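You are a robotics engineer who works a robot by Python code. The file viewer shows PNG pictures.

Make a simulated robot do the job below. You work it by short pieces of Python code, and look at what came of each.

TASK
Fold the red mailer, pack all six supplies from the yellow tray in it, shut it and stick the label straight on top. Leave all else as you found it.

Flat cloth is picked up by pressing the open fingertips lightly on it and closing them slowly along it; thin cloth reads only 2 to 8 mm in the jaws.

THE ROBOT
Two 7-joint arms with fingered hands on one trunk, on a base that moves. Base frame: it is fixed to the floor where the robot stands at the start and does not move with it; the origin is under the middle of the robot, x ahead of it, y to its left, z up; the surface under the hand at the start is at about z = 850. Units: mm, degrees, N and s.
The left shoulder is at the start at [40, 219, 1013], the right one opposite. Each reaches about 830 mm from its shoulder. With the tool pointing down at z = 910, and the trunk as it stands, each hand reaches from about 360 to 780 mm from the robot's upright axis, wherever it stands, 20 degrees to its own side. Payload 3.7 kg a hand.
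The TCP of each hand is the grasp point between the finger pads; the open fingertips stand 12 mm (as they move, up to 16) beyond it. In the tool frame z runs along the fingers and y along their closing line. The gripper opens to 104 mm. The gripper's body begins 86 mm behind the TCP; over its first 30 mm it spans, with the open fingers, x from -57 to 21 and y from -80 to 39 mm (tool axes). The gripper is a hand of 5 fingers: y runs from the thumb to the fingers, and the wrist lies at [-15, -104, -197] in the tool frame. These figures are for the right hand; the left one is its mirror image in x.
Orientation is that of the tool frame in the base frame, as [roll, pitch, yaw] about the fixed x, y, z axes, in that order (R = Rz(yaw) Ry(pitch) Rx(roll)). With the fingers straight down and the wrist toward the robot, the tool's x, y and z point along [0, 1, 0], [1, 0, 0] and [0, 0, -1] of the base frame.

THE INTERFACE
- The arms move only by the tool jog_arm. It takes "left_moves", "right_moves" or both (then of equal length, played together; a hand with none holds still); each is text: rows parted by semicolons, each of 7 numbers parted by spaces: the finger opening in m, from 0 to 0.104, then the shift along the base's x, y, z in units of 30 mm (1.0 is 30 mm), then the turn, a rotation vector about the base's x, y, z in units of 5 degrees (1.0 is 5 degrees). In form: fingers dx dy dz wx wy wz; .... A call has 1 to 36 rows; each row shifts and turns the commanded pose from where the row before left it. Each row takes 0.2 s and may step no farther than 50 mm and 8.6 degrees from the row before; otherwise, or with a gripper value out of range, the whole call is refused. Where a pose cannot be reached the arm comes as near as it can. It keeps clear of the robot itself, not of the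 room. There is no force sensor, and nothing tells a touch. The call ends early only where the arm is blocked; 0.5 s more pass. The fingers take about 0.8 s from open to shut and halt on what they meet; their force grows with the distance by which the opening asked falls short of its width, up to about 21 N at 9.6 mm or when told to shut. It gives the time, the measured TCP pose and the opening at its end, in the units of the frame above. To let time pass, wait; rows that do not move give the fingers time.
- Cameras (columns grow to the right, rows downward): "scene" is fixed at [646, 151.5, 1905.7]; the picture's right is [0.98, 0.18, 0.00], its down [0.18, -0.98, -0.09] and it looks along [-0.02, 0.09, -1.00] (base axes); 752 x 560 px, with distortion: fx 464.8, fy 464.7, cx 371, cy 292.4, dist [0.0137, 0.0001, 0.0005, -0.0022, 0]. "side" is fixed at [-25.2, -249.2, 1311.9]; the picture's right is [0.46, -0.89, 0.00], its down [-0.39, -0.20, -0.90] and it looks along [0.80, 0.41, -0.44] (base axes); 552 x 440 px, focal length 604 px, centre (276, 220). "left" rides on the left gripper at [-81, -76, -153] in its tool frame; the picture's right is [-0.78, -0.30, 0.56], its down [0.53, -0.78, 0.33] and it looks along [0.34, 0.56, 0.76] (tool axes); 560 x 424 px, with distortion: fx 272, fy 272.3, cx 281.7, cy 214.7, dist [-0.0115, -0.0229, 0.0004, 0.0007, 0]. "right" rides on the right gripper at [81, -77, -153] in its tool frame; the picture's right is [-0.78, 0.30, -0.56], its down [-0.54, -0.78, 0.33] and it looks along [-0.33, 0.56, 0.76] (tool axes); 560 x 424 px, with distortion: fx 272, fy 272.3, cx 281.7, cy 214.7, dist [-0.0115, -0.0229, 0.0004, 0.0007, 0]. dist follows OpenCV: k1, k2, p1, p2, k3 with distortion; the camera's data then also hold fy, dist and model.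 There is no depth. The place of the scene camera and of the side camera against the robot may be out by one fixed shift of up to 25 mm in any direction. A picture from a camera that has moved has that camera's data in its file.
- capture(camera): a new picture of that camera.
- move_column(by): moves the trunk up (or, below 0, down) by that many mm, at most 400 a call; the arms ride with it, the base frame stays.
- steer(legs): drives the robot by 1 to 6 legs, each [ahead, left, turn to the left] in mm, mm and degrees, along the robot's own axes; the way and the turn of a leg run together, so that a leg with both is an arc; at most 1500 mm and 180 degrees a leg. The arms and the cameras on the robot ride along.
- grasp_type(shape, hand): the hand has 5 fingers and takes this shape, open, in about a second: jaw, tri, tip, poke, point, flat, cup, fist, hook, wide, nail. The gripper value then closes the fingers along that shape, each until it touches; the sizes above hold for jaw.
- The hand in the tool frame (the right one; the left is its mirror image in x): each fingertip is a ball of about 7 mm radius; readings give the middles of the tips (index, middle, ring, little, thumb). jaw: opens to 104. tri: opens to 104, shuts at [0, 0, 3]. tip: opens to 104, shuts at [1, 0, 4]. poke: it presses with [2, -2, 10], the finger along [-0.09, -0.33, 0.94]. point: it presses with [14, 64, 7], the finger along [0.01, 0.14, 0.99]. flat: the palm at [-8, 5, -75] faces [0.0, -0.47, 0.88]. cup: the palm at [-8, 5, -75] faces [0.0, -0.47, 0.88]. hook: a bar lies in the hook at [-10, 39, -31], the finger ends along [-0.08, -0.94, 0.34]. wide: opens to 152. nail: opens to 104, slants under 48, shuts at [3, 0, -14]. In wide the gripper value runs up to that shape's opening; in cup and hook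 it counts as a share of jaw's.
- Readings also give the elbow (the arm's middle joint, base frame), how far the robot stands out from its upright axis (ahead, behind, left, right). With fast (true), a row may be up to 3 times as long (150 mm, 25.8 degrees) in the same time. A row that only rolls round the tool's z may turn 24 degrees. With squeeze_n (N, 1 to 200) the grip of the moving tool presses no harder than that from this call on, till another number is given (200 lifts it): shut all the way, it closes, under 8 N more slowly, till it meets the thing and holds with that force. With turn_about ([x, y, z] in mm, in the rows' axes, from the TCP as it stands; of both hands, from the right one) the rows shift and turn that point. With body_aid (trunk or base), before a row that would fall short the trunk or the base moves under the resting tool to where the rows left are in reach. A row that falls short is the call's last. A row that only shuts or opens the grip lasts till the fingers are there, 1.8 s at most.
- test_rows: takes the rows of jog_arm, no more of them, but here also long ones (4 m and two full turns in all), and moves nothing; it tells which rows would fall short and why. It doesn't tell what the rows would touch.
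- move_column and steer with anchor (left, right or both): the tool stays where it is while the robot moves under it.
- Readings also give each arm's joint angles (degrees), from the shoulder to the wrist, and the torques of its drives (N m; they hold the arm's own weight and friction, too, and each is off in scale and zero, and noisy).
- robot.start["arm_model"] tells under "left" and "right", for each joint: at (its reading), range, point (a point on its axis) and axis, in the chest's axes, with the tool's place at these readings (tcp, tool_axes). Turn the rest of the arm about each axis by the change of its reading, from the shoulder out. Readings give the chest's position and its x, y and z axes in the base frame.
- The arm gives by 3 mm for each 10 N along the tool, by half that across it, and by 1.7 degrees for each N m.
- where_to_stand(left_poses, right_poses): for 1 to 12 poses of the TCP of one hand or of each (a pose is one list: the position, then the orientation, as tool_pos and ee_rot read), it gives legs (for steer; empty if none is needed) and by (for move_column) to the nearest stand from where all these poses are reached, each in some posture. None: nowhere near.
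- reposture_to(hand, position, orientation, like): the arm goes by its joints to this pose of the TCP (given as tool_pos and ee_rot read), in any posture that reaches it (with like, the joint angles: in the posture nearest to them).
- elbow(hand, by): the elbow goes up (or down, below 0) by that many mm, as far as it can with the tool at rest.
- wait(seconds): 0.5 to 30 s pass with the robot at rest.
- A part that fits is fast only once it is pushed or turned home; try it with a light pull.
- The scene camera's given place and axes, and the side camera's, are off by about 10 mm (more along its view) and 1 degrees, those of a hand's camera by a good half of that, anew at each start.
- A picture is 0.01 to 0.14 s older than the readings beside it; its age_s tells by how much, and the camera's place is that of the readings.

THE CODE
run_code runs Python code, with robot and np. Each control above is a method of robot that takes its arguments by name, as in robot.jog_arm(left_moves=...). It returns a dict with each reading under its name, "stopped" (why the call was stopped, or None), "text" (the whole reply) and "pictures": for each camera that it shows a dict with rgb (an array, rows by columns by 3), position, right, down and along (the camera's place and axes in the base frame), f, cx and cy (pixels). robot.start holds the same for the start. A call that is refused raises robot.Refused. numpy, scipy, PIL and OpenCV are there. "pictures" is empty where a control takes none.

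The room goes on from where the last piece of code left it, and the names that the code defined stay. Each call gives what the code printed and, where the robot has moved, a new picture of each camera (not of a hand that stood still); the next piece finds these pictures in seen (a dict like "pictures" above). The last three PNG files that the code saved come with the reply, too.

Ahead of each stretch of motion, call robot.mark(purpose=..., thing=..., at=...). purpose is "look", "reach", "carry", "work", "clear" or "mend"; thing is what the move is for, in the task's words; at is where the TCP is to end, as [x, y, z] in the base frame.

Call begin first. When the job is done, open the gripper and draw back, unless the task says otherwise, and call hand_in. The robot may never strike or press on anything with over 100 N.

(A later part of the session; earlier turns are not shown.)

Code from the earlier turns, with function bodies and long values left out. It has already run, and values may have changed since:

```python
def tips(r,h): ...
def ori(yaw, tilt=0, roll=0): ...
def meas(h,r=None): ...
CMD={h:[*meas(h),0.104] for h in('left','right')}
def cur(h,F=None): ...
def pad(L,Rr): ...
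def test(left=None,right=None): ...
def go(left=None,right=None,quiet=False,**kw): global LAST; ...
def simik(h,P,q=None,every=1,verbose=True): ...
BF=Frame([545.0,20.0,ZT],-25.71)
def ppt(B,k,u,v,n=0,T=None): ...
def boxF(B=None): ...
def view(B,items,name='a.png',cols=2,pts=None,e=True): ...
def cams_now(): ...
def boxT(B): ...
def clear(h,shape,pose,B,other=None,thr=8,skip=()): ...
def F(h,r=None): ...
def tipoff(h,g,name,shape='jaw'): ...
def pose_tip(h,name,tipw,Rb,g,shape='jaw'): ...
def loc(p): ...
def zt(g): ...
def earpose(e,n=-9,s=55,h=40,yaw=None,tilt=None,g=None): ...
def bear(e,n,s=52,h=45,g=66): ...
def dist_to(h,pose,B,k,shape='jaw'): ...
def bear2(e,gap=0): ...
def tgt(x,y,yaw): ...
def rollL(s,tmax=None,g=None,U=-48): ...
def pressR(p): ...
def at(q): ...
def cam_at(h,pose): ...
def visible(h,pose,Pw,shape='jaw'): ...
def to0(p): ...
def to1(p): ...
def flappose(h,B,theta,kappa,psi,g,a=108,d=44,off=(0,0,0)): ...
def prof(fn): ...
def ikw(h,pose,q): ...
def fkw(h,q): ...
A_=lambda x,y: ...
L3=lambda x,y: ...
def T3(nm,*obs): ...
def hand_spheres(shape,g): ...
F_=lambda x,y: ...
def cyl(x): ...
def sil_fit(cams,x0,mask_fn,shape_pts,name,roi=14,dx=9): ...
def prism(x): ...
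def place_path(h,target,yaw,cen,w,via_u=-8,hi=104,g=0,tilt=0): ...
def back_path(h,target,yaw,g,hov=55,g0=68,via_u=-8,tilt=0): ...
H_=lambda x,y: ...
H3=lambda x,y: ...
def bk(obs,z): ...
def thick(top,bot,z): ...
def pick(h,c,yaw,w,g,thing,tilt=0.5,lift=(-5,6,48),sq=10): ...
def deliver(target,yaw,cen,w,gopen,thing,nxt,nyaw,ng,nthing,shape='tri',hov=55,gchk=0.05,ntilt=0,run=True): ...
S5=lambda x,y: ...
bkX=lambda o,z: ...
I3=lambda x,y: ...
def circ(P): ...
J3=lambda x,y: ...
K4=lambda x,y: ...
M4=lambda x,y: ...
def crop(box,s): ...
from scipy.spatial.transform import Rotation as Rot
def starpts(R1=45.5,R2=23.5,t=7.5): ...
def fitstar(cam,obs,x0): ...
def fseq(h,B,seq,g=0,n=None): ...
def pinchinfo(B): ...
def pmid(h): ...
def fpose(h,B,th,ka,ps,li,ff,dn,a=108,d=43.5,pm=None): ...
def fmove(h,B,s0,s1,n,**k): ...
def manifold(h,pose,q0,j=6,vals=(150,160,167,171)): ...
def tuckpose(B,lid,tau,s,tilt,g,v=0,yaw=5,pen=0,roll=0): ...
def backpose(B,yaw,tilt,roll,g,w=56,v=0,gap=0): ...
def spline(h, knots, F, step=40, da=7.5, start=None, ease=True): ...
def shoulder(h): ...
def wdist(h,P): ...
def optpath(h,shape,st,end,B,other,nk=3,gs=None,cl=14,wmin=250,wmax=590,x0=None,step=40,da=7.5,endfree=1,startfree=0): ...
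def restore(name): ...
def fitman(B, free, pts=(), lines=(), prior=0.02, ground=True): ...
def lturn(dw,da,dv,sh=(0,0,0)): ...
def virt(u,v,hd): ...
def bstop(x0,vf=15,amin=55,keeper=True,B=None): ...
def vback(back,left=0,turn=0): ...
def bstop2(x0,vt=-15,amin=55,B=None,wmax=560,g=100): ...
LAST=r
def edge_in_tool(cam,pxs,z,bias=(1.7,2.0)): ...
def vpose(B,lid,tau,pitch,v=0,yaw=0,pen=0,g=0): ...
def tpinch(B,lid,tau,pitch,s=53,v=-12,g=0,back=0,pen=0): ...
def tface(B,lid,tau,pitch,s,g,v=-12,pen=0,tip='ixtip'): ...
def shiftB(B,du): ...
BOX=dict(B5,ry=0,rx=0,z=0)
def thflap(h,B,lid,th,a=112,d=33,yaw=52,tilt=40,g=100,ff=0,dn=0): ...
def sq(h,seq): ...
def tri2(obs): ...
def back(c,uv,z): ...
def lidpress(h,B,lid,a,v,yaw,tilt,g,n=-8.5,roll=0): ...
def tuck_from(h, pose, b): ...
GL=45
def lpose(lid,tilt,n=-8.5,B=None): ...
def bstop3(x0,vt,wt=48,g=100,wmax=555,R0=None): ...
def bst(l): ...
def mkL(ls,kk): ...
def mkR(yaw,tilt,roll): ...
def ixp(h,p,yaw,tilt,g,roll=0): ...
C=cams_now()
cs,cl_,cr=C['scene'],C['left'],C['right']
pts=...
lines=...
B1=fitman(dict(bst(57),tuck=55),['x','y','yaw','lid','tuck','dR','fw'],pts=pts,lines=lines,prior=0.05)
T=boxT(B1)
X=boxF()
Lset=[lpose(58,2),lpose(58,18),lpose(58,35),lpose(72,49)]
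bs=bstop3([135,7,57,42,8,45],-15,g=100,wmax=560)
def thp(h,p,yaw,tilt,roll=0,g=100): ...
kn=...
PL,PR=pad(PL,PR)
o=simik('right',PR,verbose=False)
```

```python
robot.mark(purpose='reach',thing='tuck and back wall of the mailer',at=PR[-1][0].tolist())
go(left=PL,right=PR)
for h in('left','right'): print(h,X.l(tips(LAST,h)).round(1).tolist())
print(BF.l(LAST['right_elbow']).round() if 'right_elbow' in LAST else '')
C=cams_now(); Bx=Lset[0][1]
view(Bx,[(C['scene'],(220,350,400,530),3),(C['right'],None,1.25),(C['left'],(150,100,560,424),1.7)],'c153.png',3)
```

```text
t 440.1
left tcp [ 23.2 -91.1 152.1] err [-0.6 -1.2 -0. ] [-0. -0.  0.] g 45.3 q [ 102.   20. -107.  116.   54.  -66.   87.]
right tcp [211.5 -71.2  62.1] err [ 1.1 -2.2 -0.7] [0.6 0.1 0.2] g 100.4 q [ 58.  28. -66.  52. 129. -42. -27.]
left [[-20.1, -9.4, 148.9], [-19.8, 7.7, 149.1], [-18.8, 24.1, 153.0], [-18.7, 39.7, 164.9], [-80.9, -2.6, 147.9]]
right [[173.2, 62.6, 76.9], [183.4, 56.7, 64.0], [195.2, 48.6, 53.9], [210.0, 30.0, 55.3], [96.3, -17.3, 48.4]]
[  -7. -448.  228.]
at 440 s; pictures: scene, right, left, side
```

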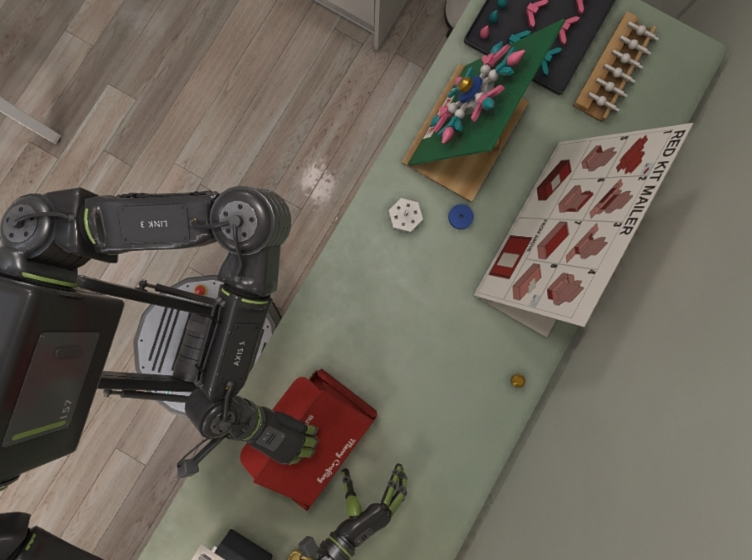

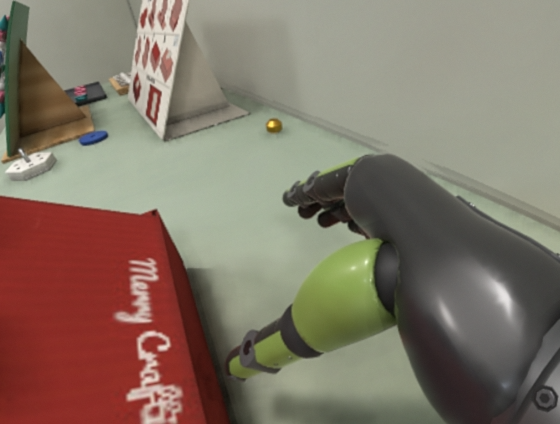

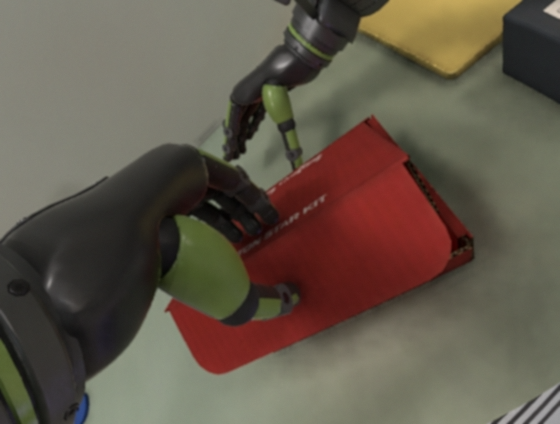

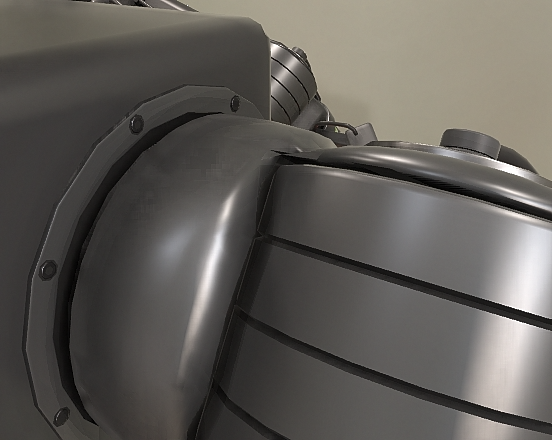

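```python
view(Bx,[(C['scene'],(230,360,410,530),4.5),(C['right'],(0,180,300,424),3),(C['left'],(150,100,500,390),2.6)],'c153.png',2)
```

```text
at 440 s; pictures: c153.png
```

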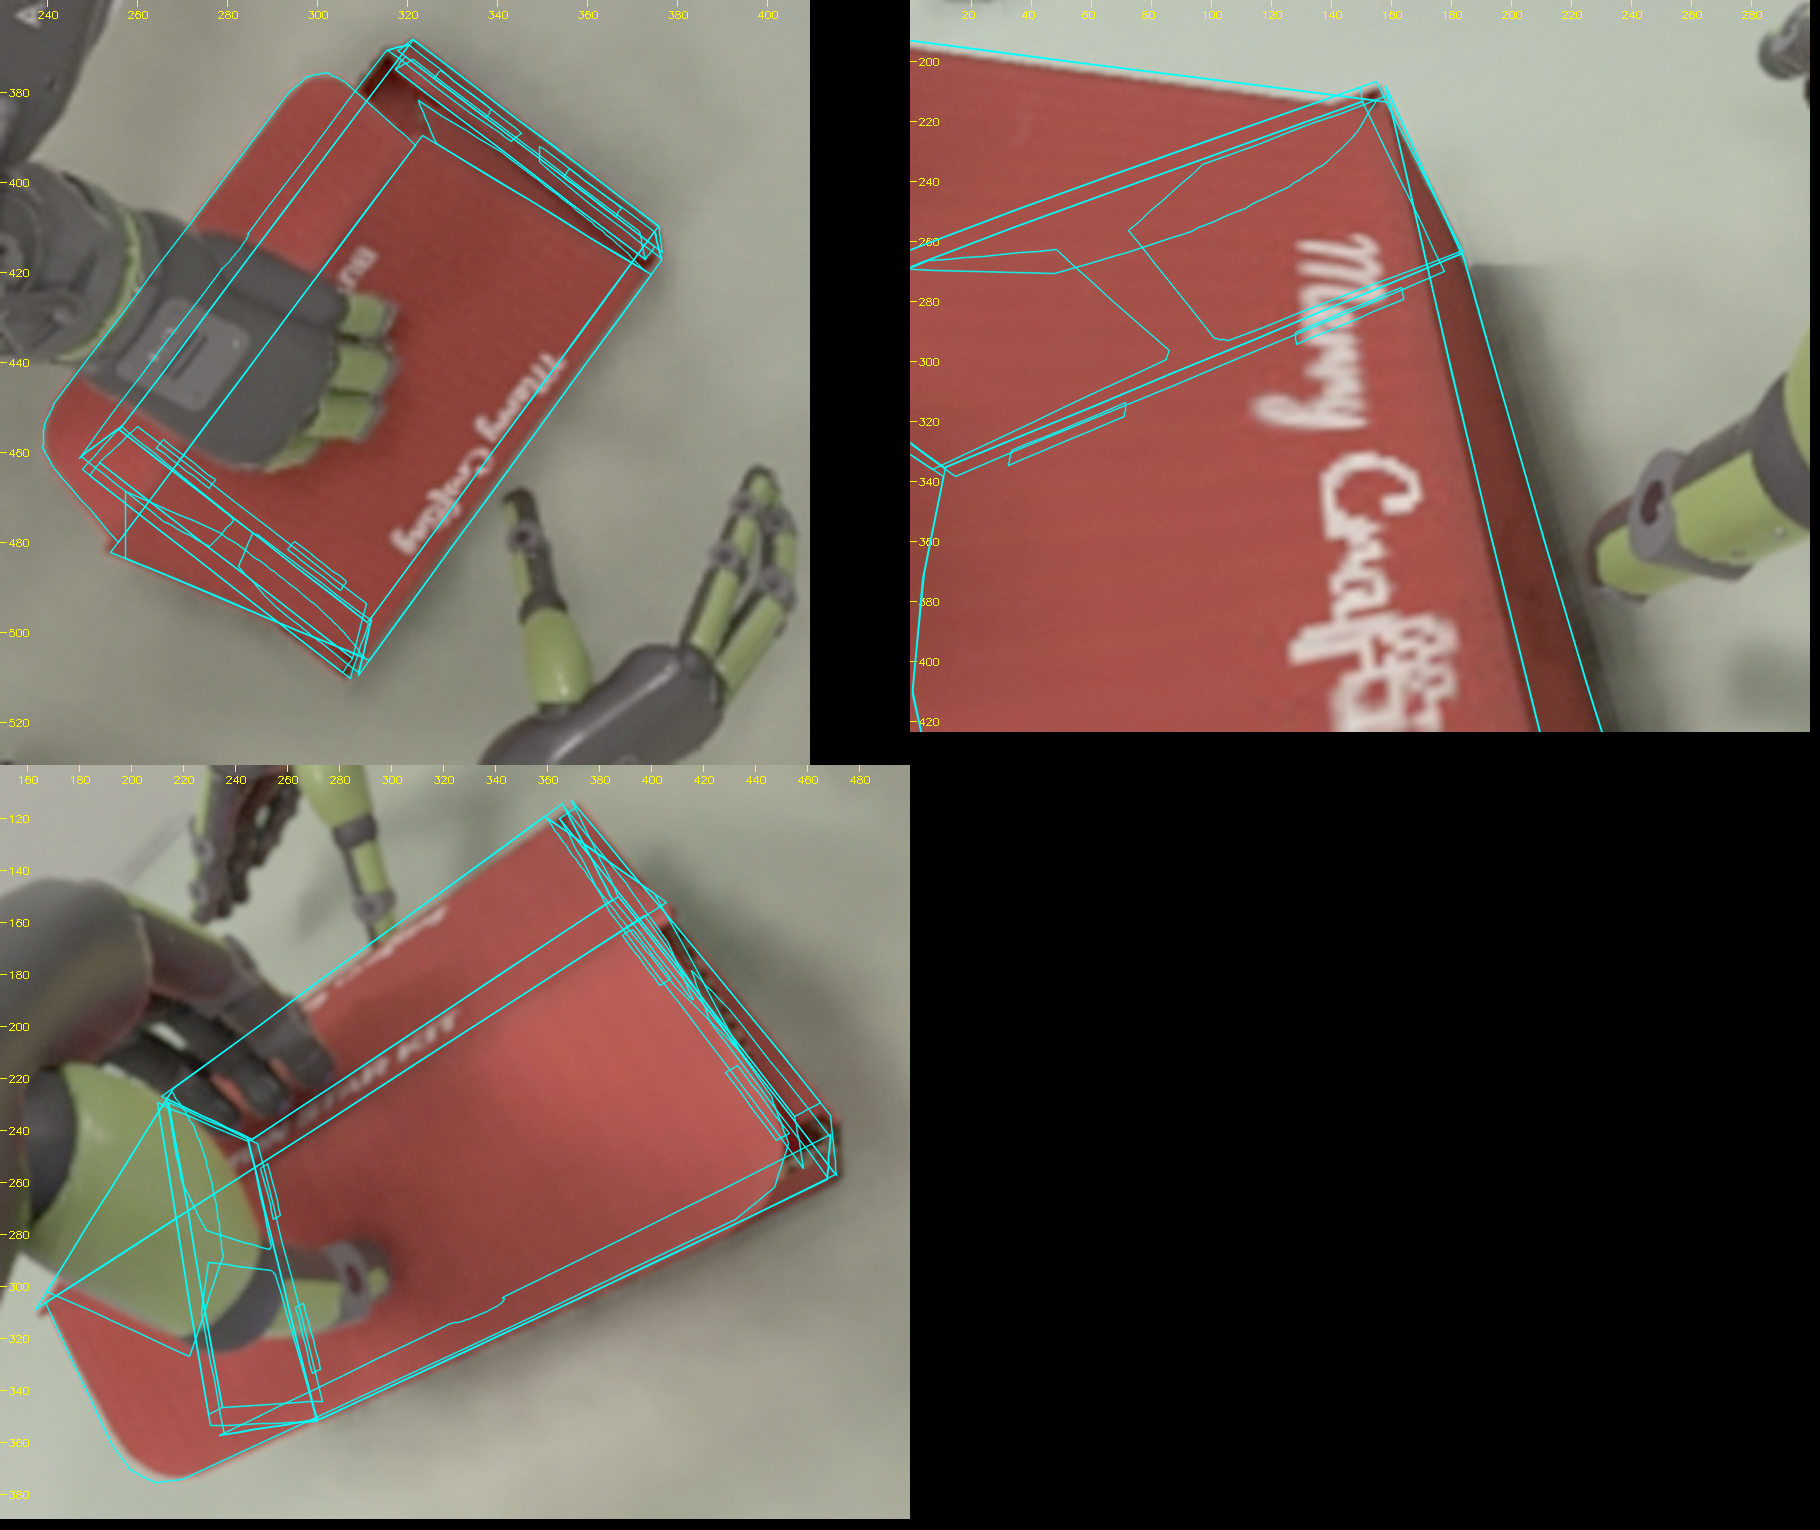

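```python
PR=[thp('right',(90,-14,49),56,17,45),thp('right',(87.3,-14,49),56,17,45)]
PL=[lpose(58,t)[0] for t in(3,6,11,16,20,23)]
robot.mark(purpose='work',thing='tuck of the mailer',at=PL[-1][0].tolist())
go(left=PL,right=PR)
for h in('left','right'): print(h,X.l(tips(LAST,h)).round(1).tolist())
C=cams_now(); Bx=lpose(58,23)[1]; print(Bx['tuck'])
view(Bx,[(C['scene'],(230,360,410,530),4.5),(C['right'],(0,180,300,424),3),(C['left'],(150,60,520,390),2.4)],'c154.png',2)
```

```text
t 441.8
left tcp [ 24.4 -91.4 142.2] err [-0.5 -1.4  0.9] [ 0.1  0.3 -0.2] g 45.8 q [  95.   22. -113.  127.   18.  -76.  105.]
right tcp [203.4 -70.1  63.9] err [ 0.6 -2.2  1.1] [ 0.6 -0.   0.2] g 100.4 q [ 58.  29. -66.  55. 128. -40. -26.]
left [[-20.3, -9.8, 149.8], [-19.6, 7.4, 150.1], [-19.9, 23.8, 154.1], [-24.0, 39.4, 165.3], [-76.3, -2.7, 127.4]]
right [[165.0, 63.6, 78.7], [175.2, 57.6, 65.9], [187.0, 49.6, 55.8], [201.8, 31.0, 57.2], [88.1, -16.4, 50.1]]
89.12051565041187
at 442 s; pictures: scene, right, left, side, c154.png
```

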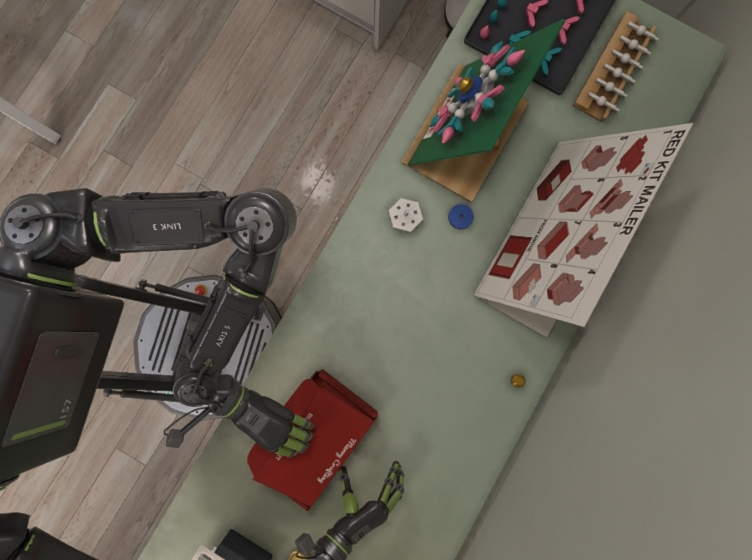

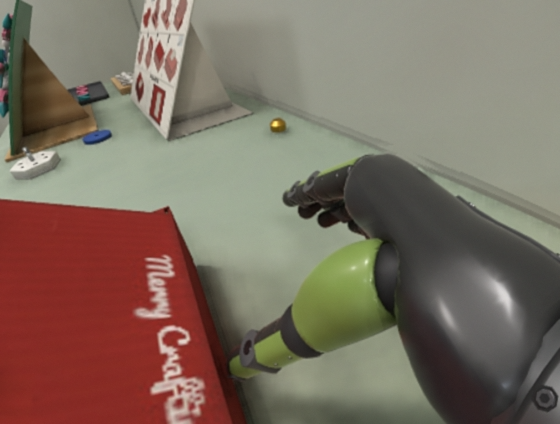

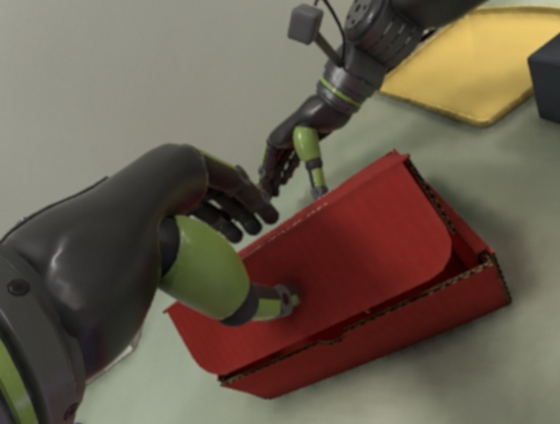

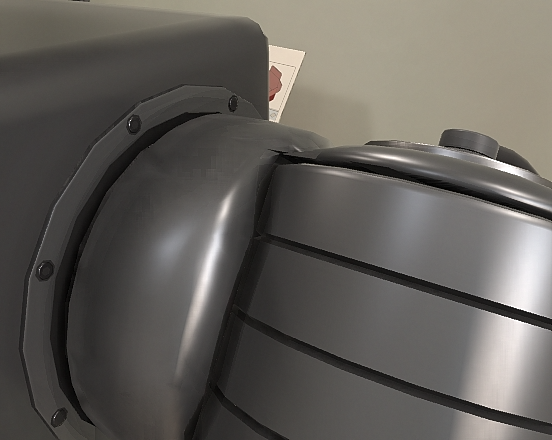

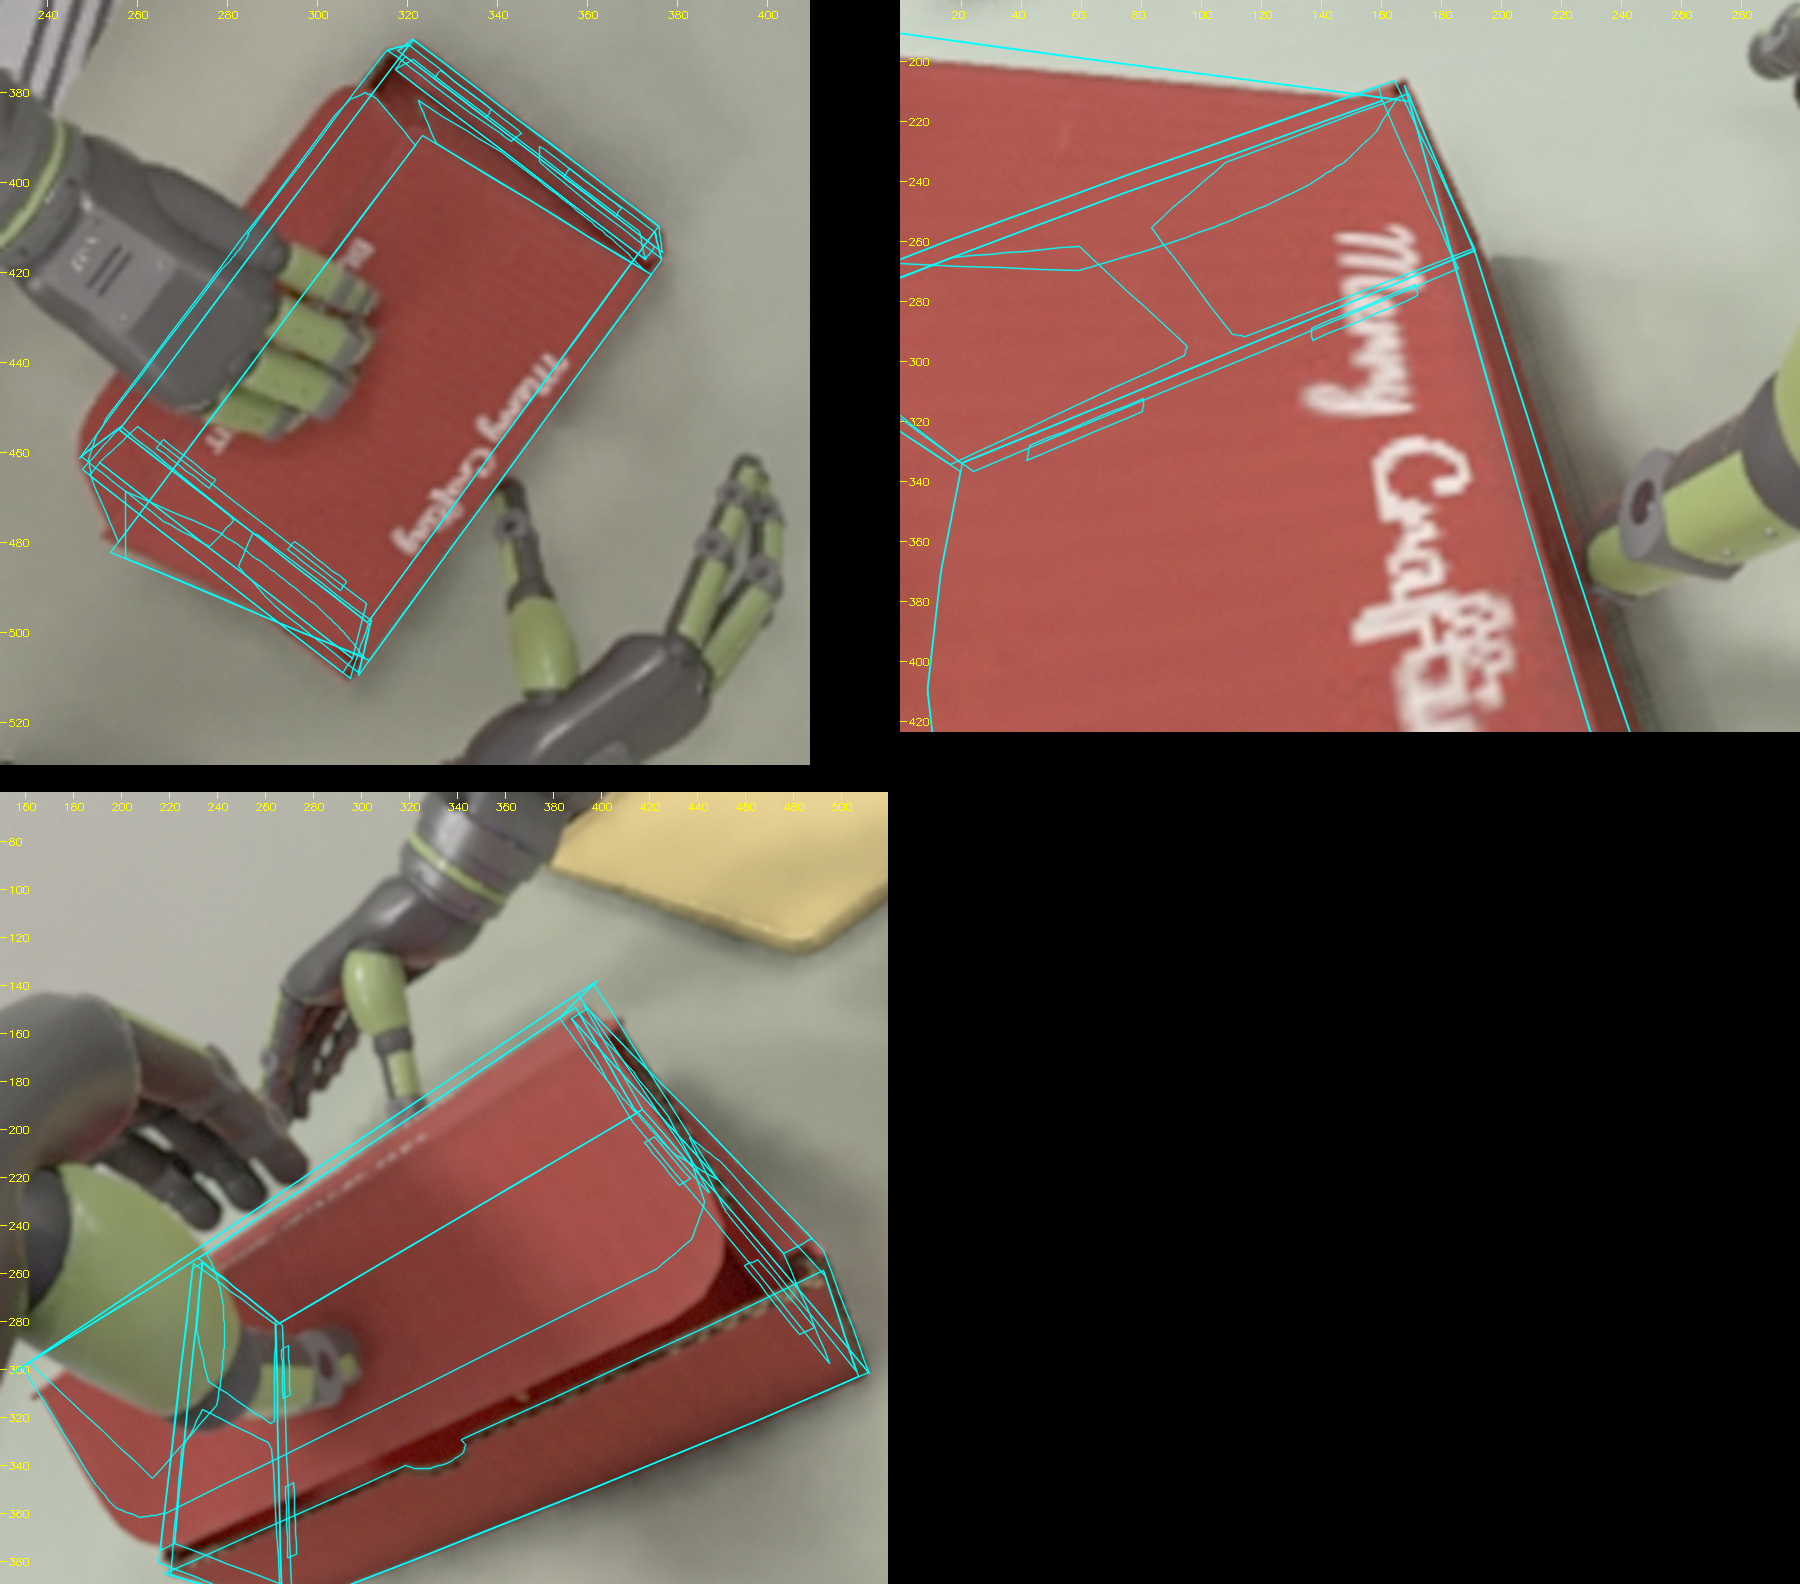

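```python
cs,cl_,cr=C['scene'],C['left'],C['right']
pts=[(cs,'lid',297.6,-107.4,(252.5,479)),(cs,'oR',77.6,-189.7,(306.5,510)),(cs,'base',-77.2,118.8,(321.3,368.5)),
(cl_,'lid',297.6,-107.4,(409,154)),(cl_,'lid',297.6,107.4,(163,312)),(cl_,'base',-77.2,-118.8,(511,301)),(cl_,'base',-77.2,118.8,(268,397))]
lines=[(cl_,'tuck',(362.8,-83),(362.8,83),(330,322)),(cl_,'tuck',(362.8,-83),(362.8,83),(410,282)),(cl_,'tuck',(362.8,-83),(362.8,83),(240,365)),(cs,'tuck',(362.8,-83),(362.8,83),(292,394)),(cr,'lid',(147.7,107.4),(297.6,107.4),(5,199)),(cr,'lid',(147.7,107.4),(297.6,107.4),(100,207.5)),
(cl_,'fw',(-147.7,-115),(-147.7,115),(420,293)),(cl_,'fw',(-147.7,-115),(-147.7,115),(260,364))]
B1=fitman(dict(BOX,lid=63,tuck=78),['x','y','yaw','lid','tuck','fw'],pts=pts,lines=lines,prior=0.05)
view(B1,[(C['scene'],(230,360,410,530),4),(C['left'],(150,120,520,410),3)],'c155.png',2)
T=boxT(B1); print(((tips(LAST,'left')-T['lid'][1])@T['lid'][0]).round(1)); print(((tips(LAST,'left')[4]-T['tuck'][1])@T['tuck'][0]).round(1), X.l(ppt(B1,'tuck',362.8,0)).round(1), X.l(ppt(B1,'fw',-147.7,0)).round(1))
```

```text
{'x': (74.3, 0.6), 'y': (-89.2, 0.4), 'yaw': (-1.4, 0.3), 'lid': (62.1, 0.2), 'tuck': (84.0, 1.8), 'fw': (86.0, 0.7)} [ 0.6 -0.   0.7  0.7  0.7  0.2 -0.1 -0.4 -0.2 -1.4 -0.2  0.1 -1.1  1.8 -0.2 -2.4  1.   1.8 -1.5 -0.2  0.5 -0.6]
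[[274.1  -9.6 -17.1]
 [273.6   7.6 -17.6]
 [276.   24.  -20.9]
 [285.2  39.5 -28.5]
 [311.4  -2.8  30.4]]
[329.3  -2.8 -10.6] [-87.4   0.2  94. ] [-81.2   0.2  71.8]
at 442 s; pictures: none, as the robot has not moved
```

```python
BOX.update(x=74.0,y=-89.1,yaw=-1.3); X=boxF()
def tk(lid,tau,s,tilt,ff=0,g=GL):
    b=dict(BOX,lid=lid,tuck=tau)
    return pose_tip('left','thtip',ppt(b,'tuck',297.6+s,-1.5,-9.0+ff),ori(0,tilt),g),b
print(X.l(CMD['left'][0]).round(1),X.l(tk(62,82,32,23)[0][0]).round(1))
S_=[tk(62,88,31.5,23,0.5),tk(62,94,31,23,1),tk(62.5,100,30,23,1.5),tk(63.5,104,29.5,23,1.5)]
for p,b in S_+[tk(68,104,29,23,1.5),tk(72,103,29,24,1.5),tk(75,101,29,28,1.5)]:
    T=boxT(b); print(X.l(p[0]).round(1),'tip',X.l(ppt(b,'tuck',362.8,0)).round(),'ix',((p[0]+p[1]@tipoff('left',GL,'ixtip')-T['lid'][1])@T['lid'][0]).round(),clear('left','jaw',p,b,thr=8))
PL=[s[0] for s in S_]
robot.mark(purpose='work',thing='tuck of the mailer',at=PL[-1][0].tolist())
go(left=PL)
print(X.l(tips(LAST,'left')).round(1).tolist(),X.l(tips(LAST,'right')[4]).round(1))
C=cams_now(); Bx=S_[-1][1]
view(Bx,[(C['scene'],(230,360,410,530),4),(C['left'],(150,120,520,410),3)],'c156.png',2)
```

```text
[-49.1  -2.  141.3] [-50.3  -1.5 141.7]
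[-47.4  -1.5 139.1] tip [-85.  -0.  92.] ix [271.  -7. -16.] {'lid': (7, 'midtip'), 'tuck': (0, 'thtip')}
[-44.3  -1.5 137. ] tip [-79.  -0.  88.] ix [267.  -7. -16.] {'lid': (7, 'midtip'), 'tuck': (-1, 'thtip')}
[-41.3  -1.5 134.4] tip [-72.   0.  84.] ix [263.  -7. -16.] {'lid': (7, 'midtip'), 'tuck': (-2, 'thtip')}
[-40.1  -1.5 131.2] tip [-68.   0.  80.] ix [260.  -7. -16.] {'lid': (7, 'midtip'), 'tuck': (-1, 'thtip')}
[-43.1  -1.5 120.1] tip [-69.  -0.  69.] ix [257.  -7. -13.] {'lid': (4, 'midtip'), 'tuck': (-2, 'thtip')}
[-45.8  -1.5 110.3] tip [-69.   0.  59.] ix [255.  -7. -11.] {'lid': (2, 'midtip'), 'tuck': (-1, 'thtip')}
[-48.9  -1.5 104.4] tip [-70.  -0.  51.] ix [257.  -8. -12.] {'lid': (3, 'midtip'), 'tuck': (-1, 'thtip')}
t 443.1
left tcp [ 33.  -91.3 132.4] err [-0.9 -1.6  1.2] [0.1 0.3 0.1] g 46.1 q [  94.   21. -114.  124.   16.  -74.  105.]
right tcp [203.9 -70.4  64.2] err [ 1.2 -2.5  1.4] [0.6 0.  0.3] g 98.3 q [ 59.  29. -68.  55. 130. -40. -27.]
[[-12.3, -9.4, 140.0], [-11.6, 7.8, 140.3], [-12.1, 24.2, 144.3], [-16.2, 39.7, 155.5], [-69.1, -3.8, 117.8]] [ 89.1 -16.1  50.4]
at 443 s; pictures: scene, left, side
```

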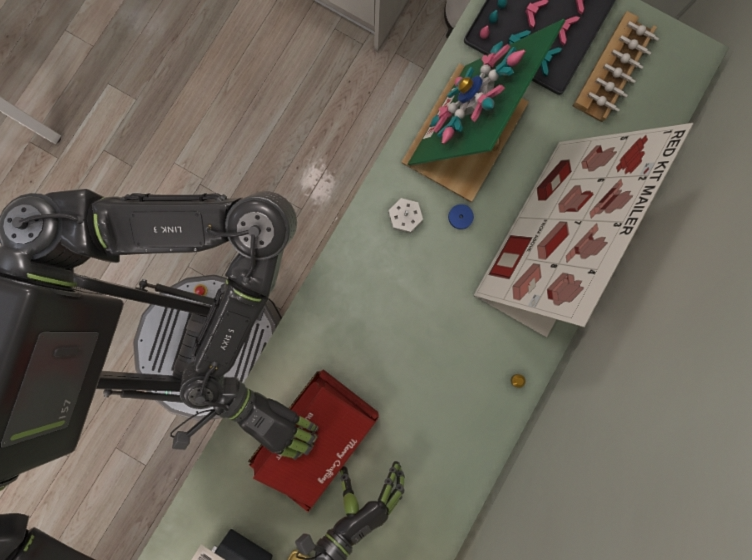

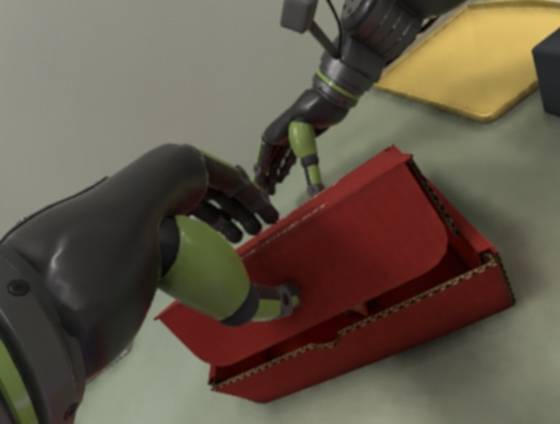

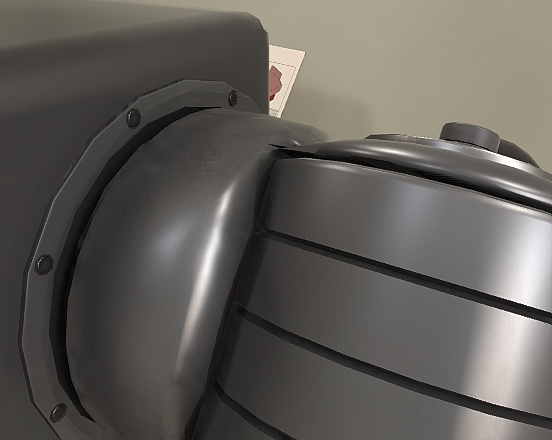

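```python
view(Bx,[(C['scene'],(230,360,410,530),4),(C['left'],(150,120,520,410),3)],'c156.png',2)
view(None,[(C['left'],(140,120,530,415),4.5)],'c157.png',1)
```

```text
at 443 s; pictures: c157.png
```

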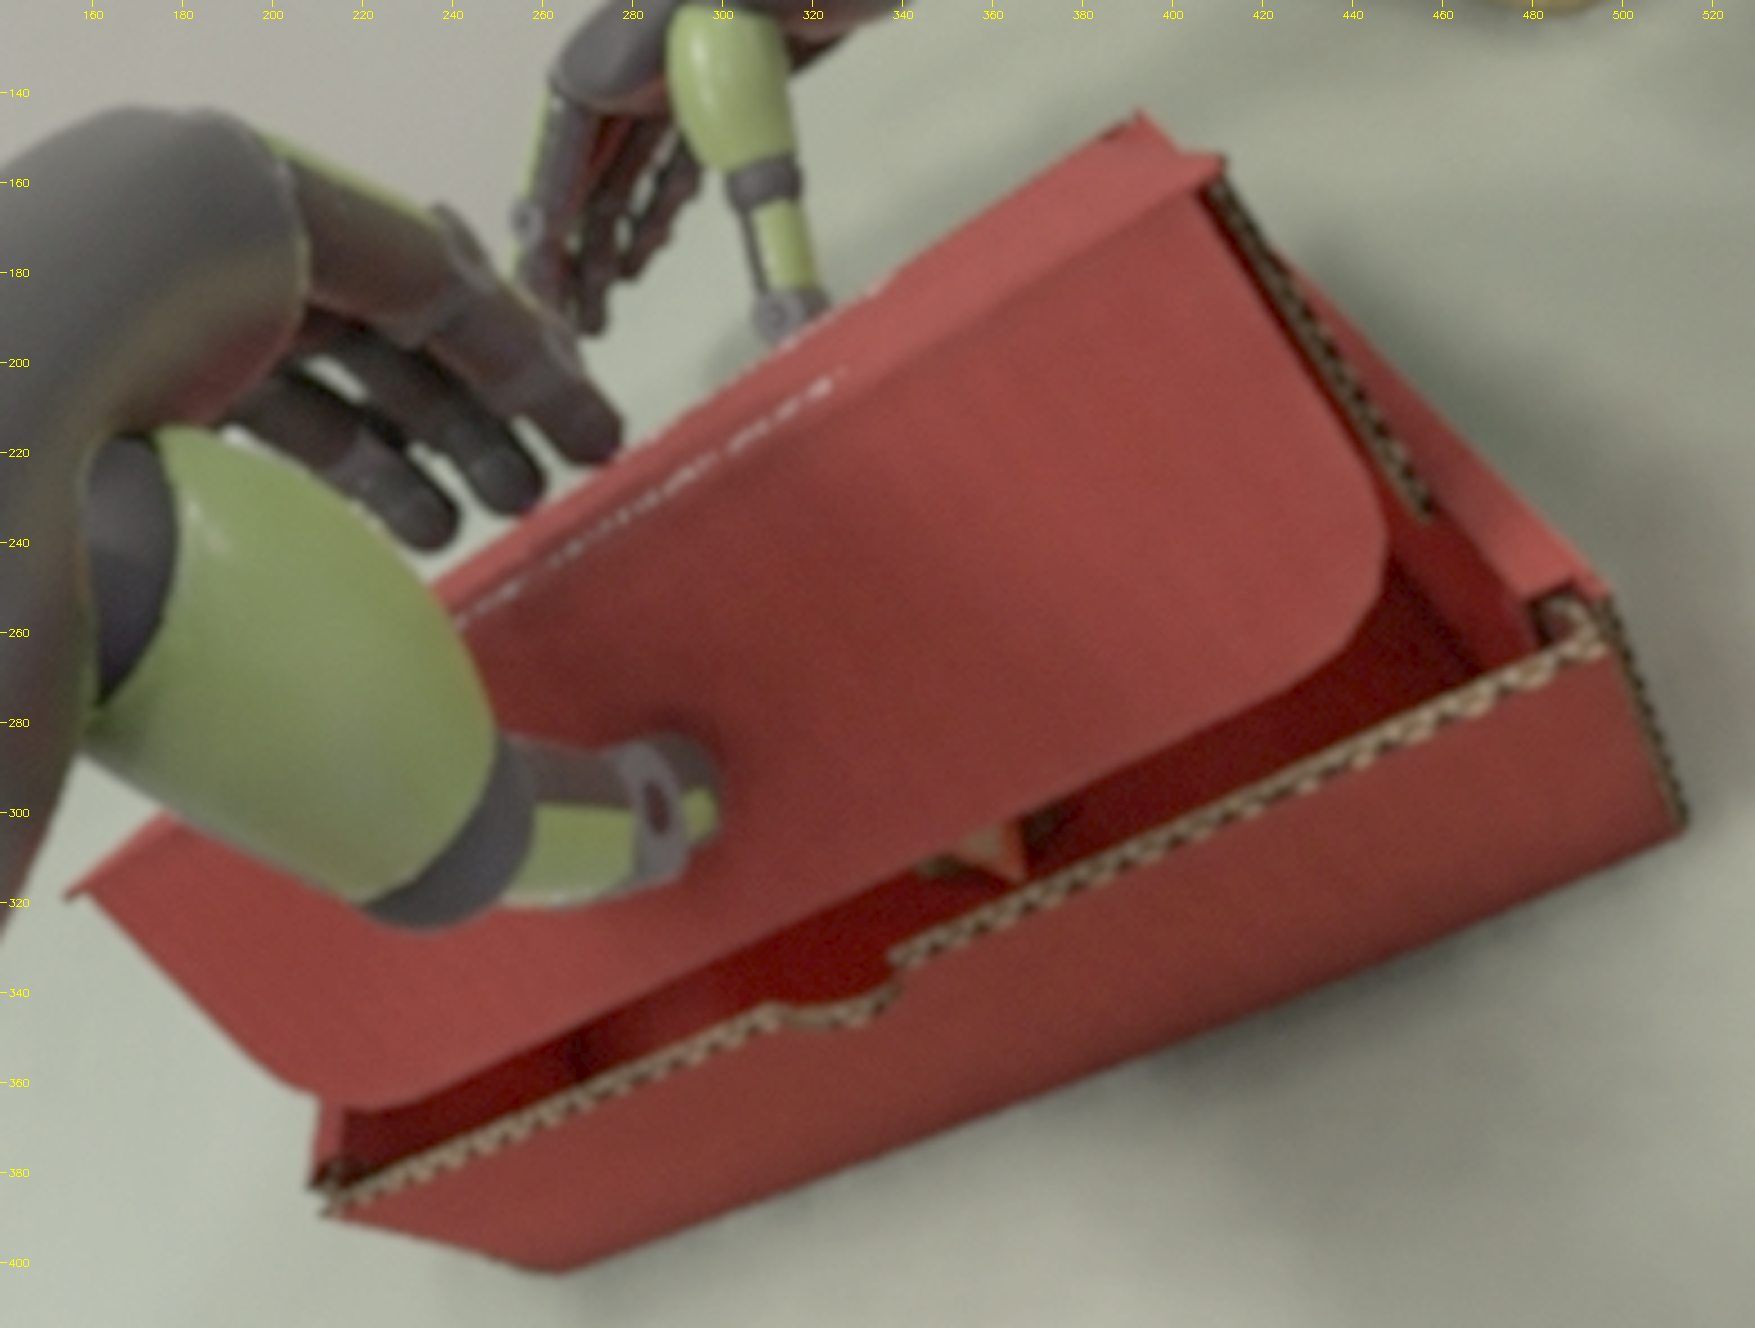

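```python
cs,cl_,cr=C['scene'],C['left'],C['right']
pts=[(cs,'oR',77.6,-189.7,(307,510.5)),(cs,'base',-77.2,118.8,(322,369)),
(cl_,'lid',297.6,-107.4,(411,156)),(cl_,'lid',297.6,107.4,(154,318.5)),(cl_,'base',-77.2,-118.8,(514,302)),(cl_,'base',-77.2,118.8,(263,401)),(cl_,'fw',-147.7,-10,(338,332)),(cl_,'fw',-147.7,10,(311,344)),(cl_,'fw',-147.7,115.7,(212,387)),(cl_,'fw',-147.7,-115.7,(496,262))]
lines=[(cl_,'tuck',(362.8,-83),(362.8,83),(330,318.5)),(cl_,'tuck',(362.8,-83),(362.8,83),(410,279)),(cl_,'tuck',(362.8,-83),(362.8,83),(250,357))]
B1=fitman(dict(BOX,lid=64,tuck=98),['x','y','yaw','lid','tuck','fw'],pts=pts,lines=lines,prior=0.05)
view(B1,[(C['scene'],(230,360,410,530),4),(C['left'],(150,120,520,410),3)],'c158.png',2)
T=boxT(B1); print(((tips(LAST,'left')-T['lid'][1])@T['lid'][0]).round(1)); print(((tips(LAST,'left')[4]-T['tuck'][1])@T['tuck'][0]).round(1), X.l(ppt(B1,'tuck',362.8,0)).round(1), X.l(ppt(B1,'fw',-147.7,0)).round(1))
```

```text
{'x': (77.9, 0.7), 'y': (-88.9, 0.4), 'yaw': (-1.6, 0.3), 'lid': (64.4, 0.3), 'tuck': (95.4, 1.1), 'fw': (85.0, 0.6)} [ 1.3  1.1  1.6  0.5  0.9 -0.5  1.1 -0.6 -0.   0.6 -2.3  1.4 -2.4  1.   0.6 -0.4 -3.3  1.3 -0.2 -2.1  0.2 -1.3  1.3]
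[[264.2  -9.8 -15.8]
 [263.8   7.4 -16.3]
 [266.1  23.8 -19.6]
 [275.1  39.3 -27.6]
 [304.2  -4.5  30.3]]
[327.1  -4.5  -9.4] [-73.9   0.8  81.2] [-79.5   0.8  71.7]
at 443 s; pictures: none, as the robot has not moved
```

```python
S_=[tk(63.5,104,29.5,23,4.5),tk(64.5,104,29,23,5.5),tk(67,104,29,23,5.5),tk(70,103.5,29,24,5.5),tk(73,102.5,29,26,5),tk(75,101,29,29,4.5)]
PL=[s[0] for s in S_]
robot.mark(purpose='work',thing='tuck of the mailer',at=PL[-1][0].tolist())
go(left=PL)
print(X.l(tips(LAST,'left')).round(1).tolist(),X.l(tips(LAST,'right')[4]).round(1))
C=cams_now(); Bx=dict(S_[-1][1],x=76)
view(Bx,[(C['scene'],(230,360,410,530),4),(C['left'],(150,120,540,420),3)],'c159.png',2)
```

```text
t 444.8
left tcp [ 26.  -90.9 104.8] err [-1.7 -1.4  0.3] [ 0.2  0.3 -0.2] g 43.5 q [  87.   21. -118.  124.    1.  -78.  109.]
right tcp [204.5 -70.4  62.8] err [ 1.7 -2.5  0. ] [ 0.4 -0.2  0.4] g 99.0 q [ 58.  29. -68.  55. 130. -40. -27.]
[[-20.2, -9.3, 115.4], [-19.5, 7.9, 115.7], [-20.3, 24.3, 119.8], [-25.5, 39.8, 130.5], [-72.7, -2.4, 87.1]] [ 90.1 -16.1  49.3]
at 445 s; pictures: scene, left, side
```

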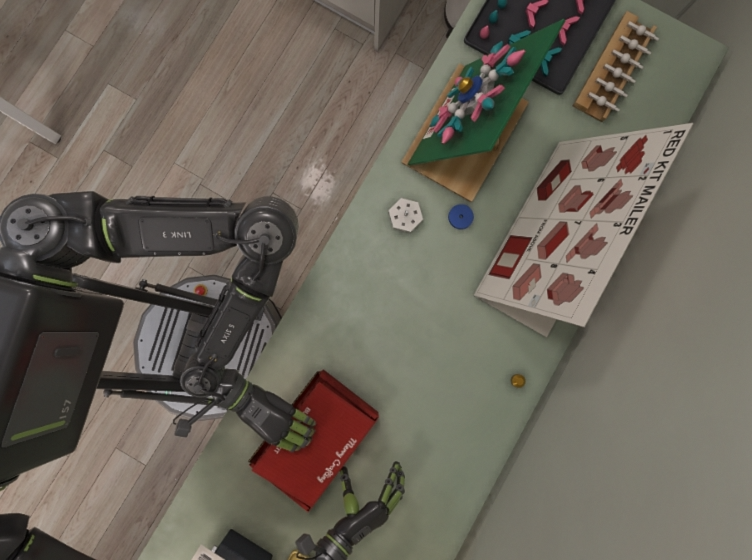

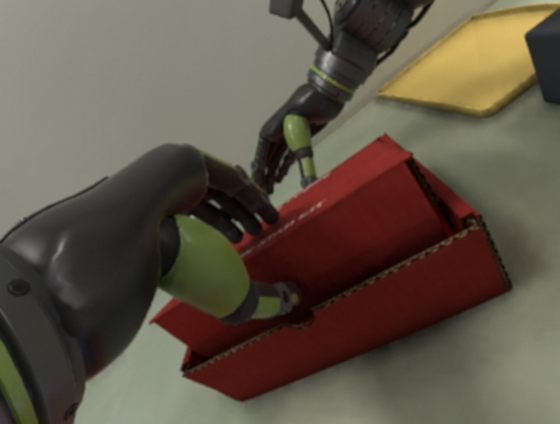

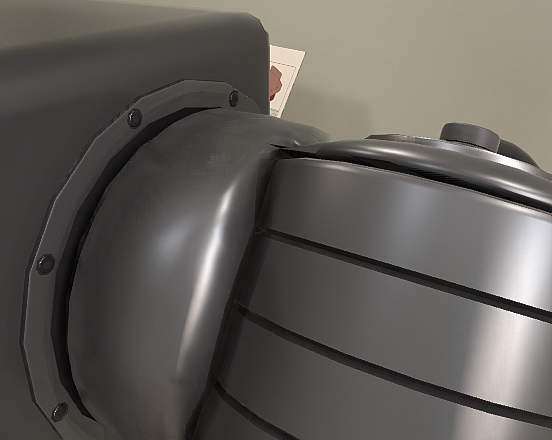

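```python
BOX.update(x=75.5,y=-89.0,yaw=-1.4,lid=75,tuck=98); X=boxF()
T=boxT(BOX); print(((tips(LAST,'left')[0]-T['lid'][1])@T['lid'][0]).round(1))
S_=[lidpress('left',dict(BOX,tuck=t),l,a,-8,0,ti,g,n) for l,a,ti,g,n,t in[(75.5,107,26,45,-9.5,98),(77,107,20,50,-8.5,95),(79.5,107,13,56,-8.5,92),(83,107,7,62,-8.5,92),(86.5,107,3,68,-8.5,91),(90,107,2,68,-8.5,90),(92,107,2,68,-8.5,90),(93,107,2,68,-8.5,90)]]
for p,b in S_: print(X.l(p[0]+p[1]@tipoff('left',p[2]*1000,'ixtip')).round(),X.l(p[0]+p[1]@tipoff('left',p[2]*1000,'thtip')).round(),clear('left','jaw',p,b,thr=8))
PL=[s[0] for s in S_]; t=test(left=PL)
if 'every row' in t:
    Fa=F('left')
    robot.mark(purpose='work',thing='lid of the mailer',at=PL[-1][0].tolist())
    go(left=PL)
    print(X.l(tips(LAST,'left')).round(1).tolist(),X.l(tips(LAST,'right')[4]).round(1),F('left')-Fa)
    C=cams_now(); Bx=S_[-1][1]
    view(Bx,[(C['scene'],(230,360,410,530),4),(C['left'],(130,100,520,400),3)],'c160.png',2)
```

```text
[257.4  -9.5 -11.8]
[-20.  -8. 112.] [-74.  -2.  86.] {'lid': (1, 'midtip'), 'tuck': (-3, 'thtip')}
[-21.  -8. 108.] [-82.  -2.  87.] {'lid': (0, 'midtip'), 'tuck': (4, 'thtip')}
[-23.  -8. 104.] [-92.  -2.  88.] {'lid': (0, 'midtip')}
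[-25.  -8.  97.] [-101.   -2.   89.] {'lid': (0, 'midtip')}
[-26.  -8.  91.] [-108.   -2.   87.] {'lid': (0, 'midtip')}
[-27.  -8.  84.] [-109.   -2.   82.] {'lid': (0, 'midtip')}
[-27.  -8.  81.] [-110.   -2.   78.] {'lid': (0, 'midtip')}
[-27.  -8.  79.] [-110.   -2.   77.] {'lid': (0, 'midtip')}
8 rows: every row is in reach
left fingertips at the last pose, as now bent (base frame): [[535.0, -82.0, 927.0], [543.0, -68.0, 927.0], [551.0, -54.0, 931.0], [559.0, -40.0, 943.0], [485.0, -50.0, 926.0]]
t 446.9
left tcp [  6.2 -90.8  81.9] err [-0.8 -1.5  1. ] [-0.3 -0.1 -0.1] g 67.9 q [  95.   19. -114.  117.   40.  -64.   95.]
right tcp [205.7 -70.2  63.3] err [ 3.  -2.3  0.5] [0.5 0.  0.3] g 96.8 q [ 58.  29. -68.  55. 130. -39. -27.]
[[-28.0, -9.3, 79.7], [-27.2, 7.7, 79.0], [-28.5, 24.7, 82.9], [-29.4, 38.9, 95.2], [-111.7, -3.0, 77.7]] [ 87.5 -15.8  50.3] [-6.1  0.  -2.3]
at 447 s; pictures: scene, left, side
```

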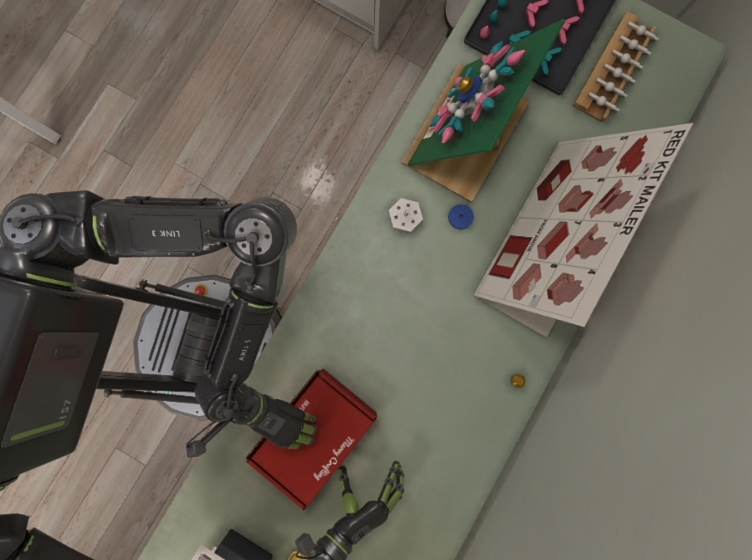

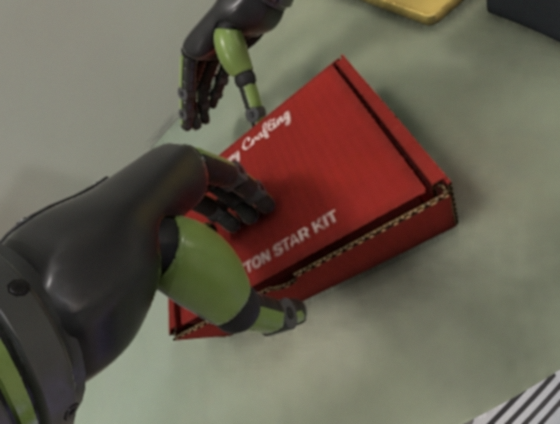

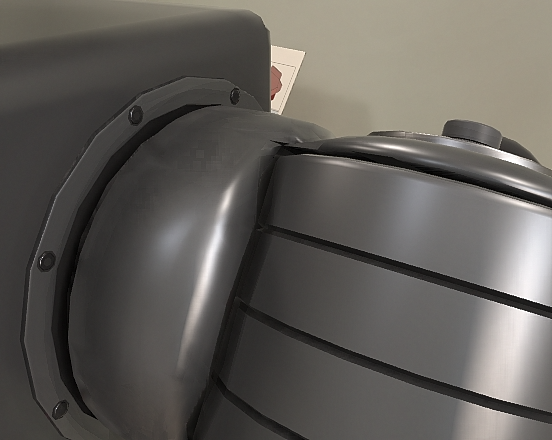

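```python
view(None,[(C['scene'],(230,360,410,530),4.5),(C['left'],(150,40,480,350),3.2)],'c161.png',2)
view(Bx,[(C['scene'],(230,360,410,530),4.5),(C['left'],(150,40,480,350),3.2)],'c162.png',2)
print(LAST['text'])
```

```text
clock: 446.9
left_tool_pos: [511.2, -64.5, 931.9]
left_ee_rot: [177.9, 0.3, 62.8]
left_grip_width: 67.9
left_shape: jaw
left_fingertips: [[-5.7, 41.1, 3.7], [11.3, 41.9, 4.4], [28.2, 40.7, 0.3], [42.4, 40.2, -12.1], [0.4, -42.6, 2.6]]
left_joint angles: [94.8, 18.8, -114.4, 116.8, 40.5, -64.2, 94.8]
left_joint torques: [10.72, -0.17, 4.46, 0.97, -0.13, 0.04, 0.12]
left_elbow: [460.2, 268.6, 1239.9]
right_tool_pos: [699.9, -132.5, 913.3]
right_ee_rot: [162.4, -45.3, 120.0]
right_grip_width: 96.8
right_shape: jaw
right_fingertips: [[6.2, 56.9, 2.6], [-11.2, 57.3, 3.4], [-28.4, 58.0, 0.4], [-43.3, 56.1, -18.1], [1.3, -58.0, 2.3]]
right_joint angles: [58.4, 29.2, -67.6, 55.2, 129.6, -39.3, -26.6]
right_joint torques: [11.5, 3.1, 3.12, 2.69, 0.91, 0.23, -0.05]
right_elbow: [339.3, -384.0, 1080.1]
left joints allow a turn about the tool's z of: [50.0, -110.0]
trunk travel left (down, up): [-458.0, 13.0]
robot x, y, heading: [88.8, -4.3, -5.2]
stands out: [702.0, 297.0, 370.0, 432.0]
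chest position: [91.3, -3.4, 1222.7]
chest axes: [[0.9955, -0.0945, -0.0031], [0.0945, 0.9955, 0.0007], [0.003, -0.001, 1.0]]
at 447 s; pictures: none, as the robot has not moved
```

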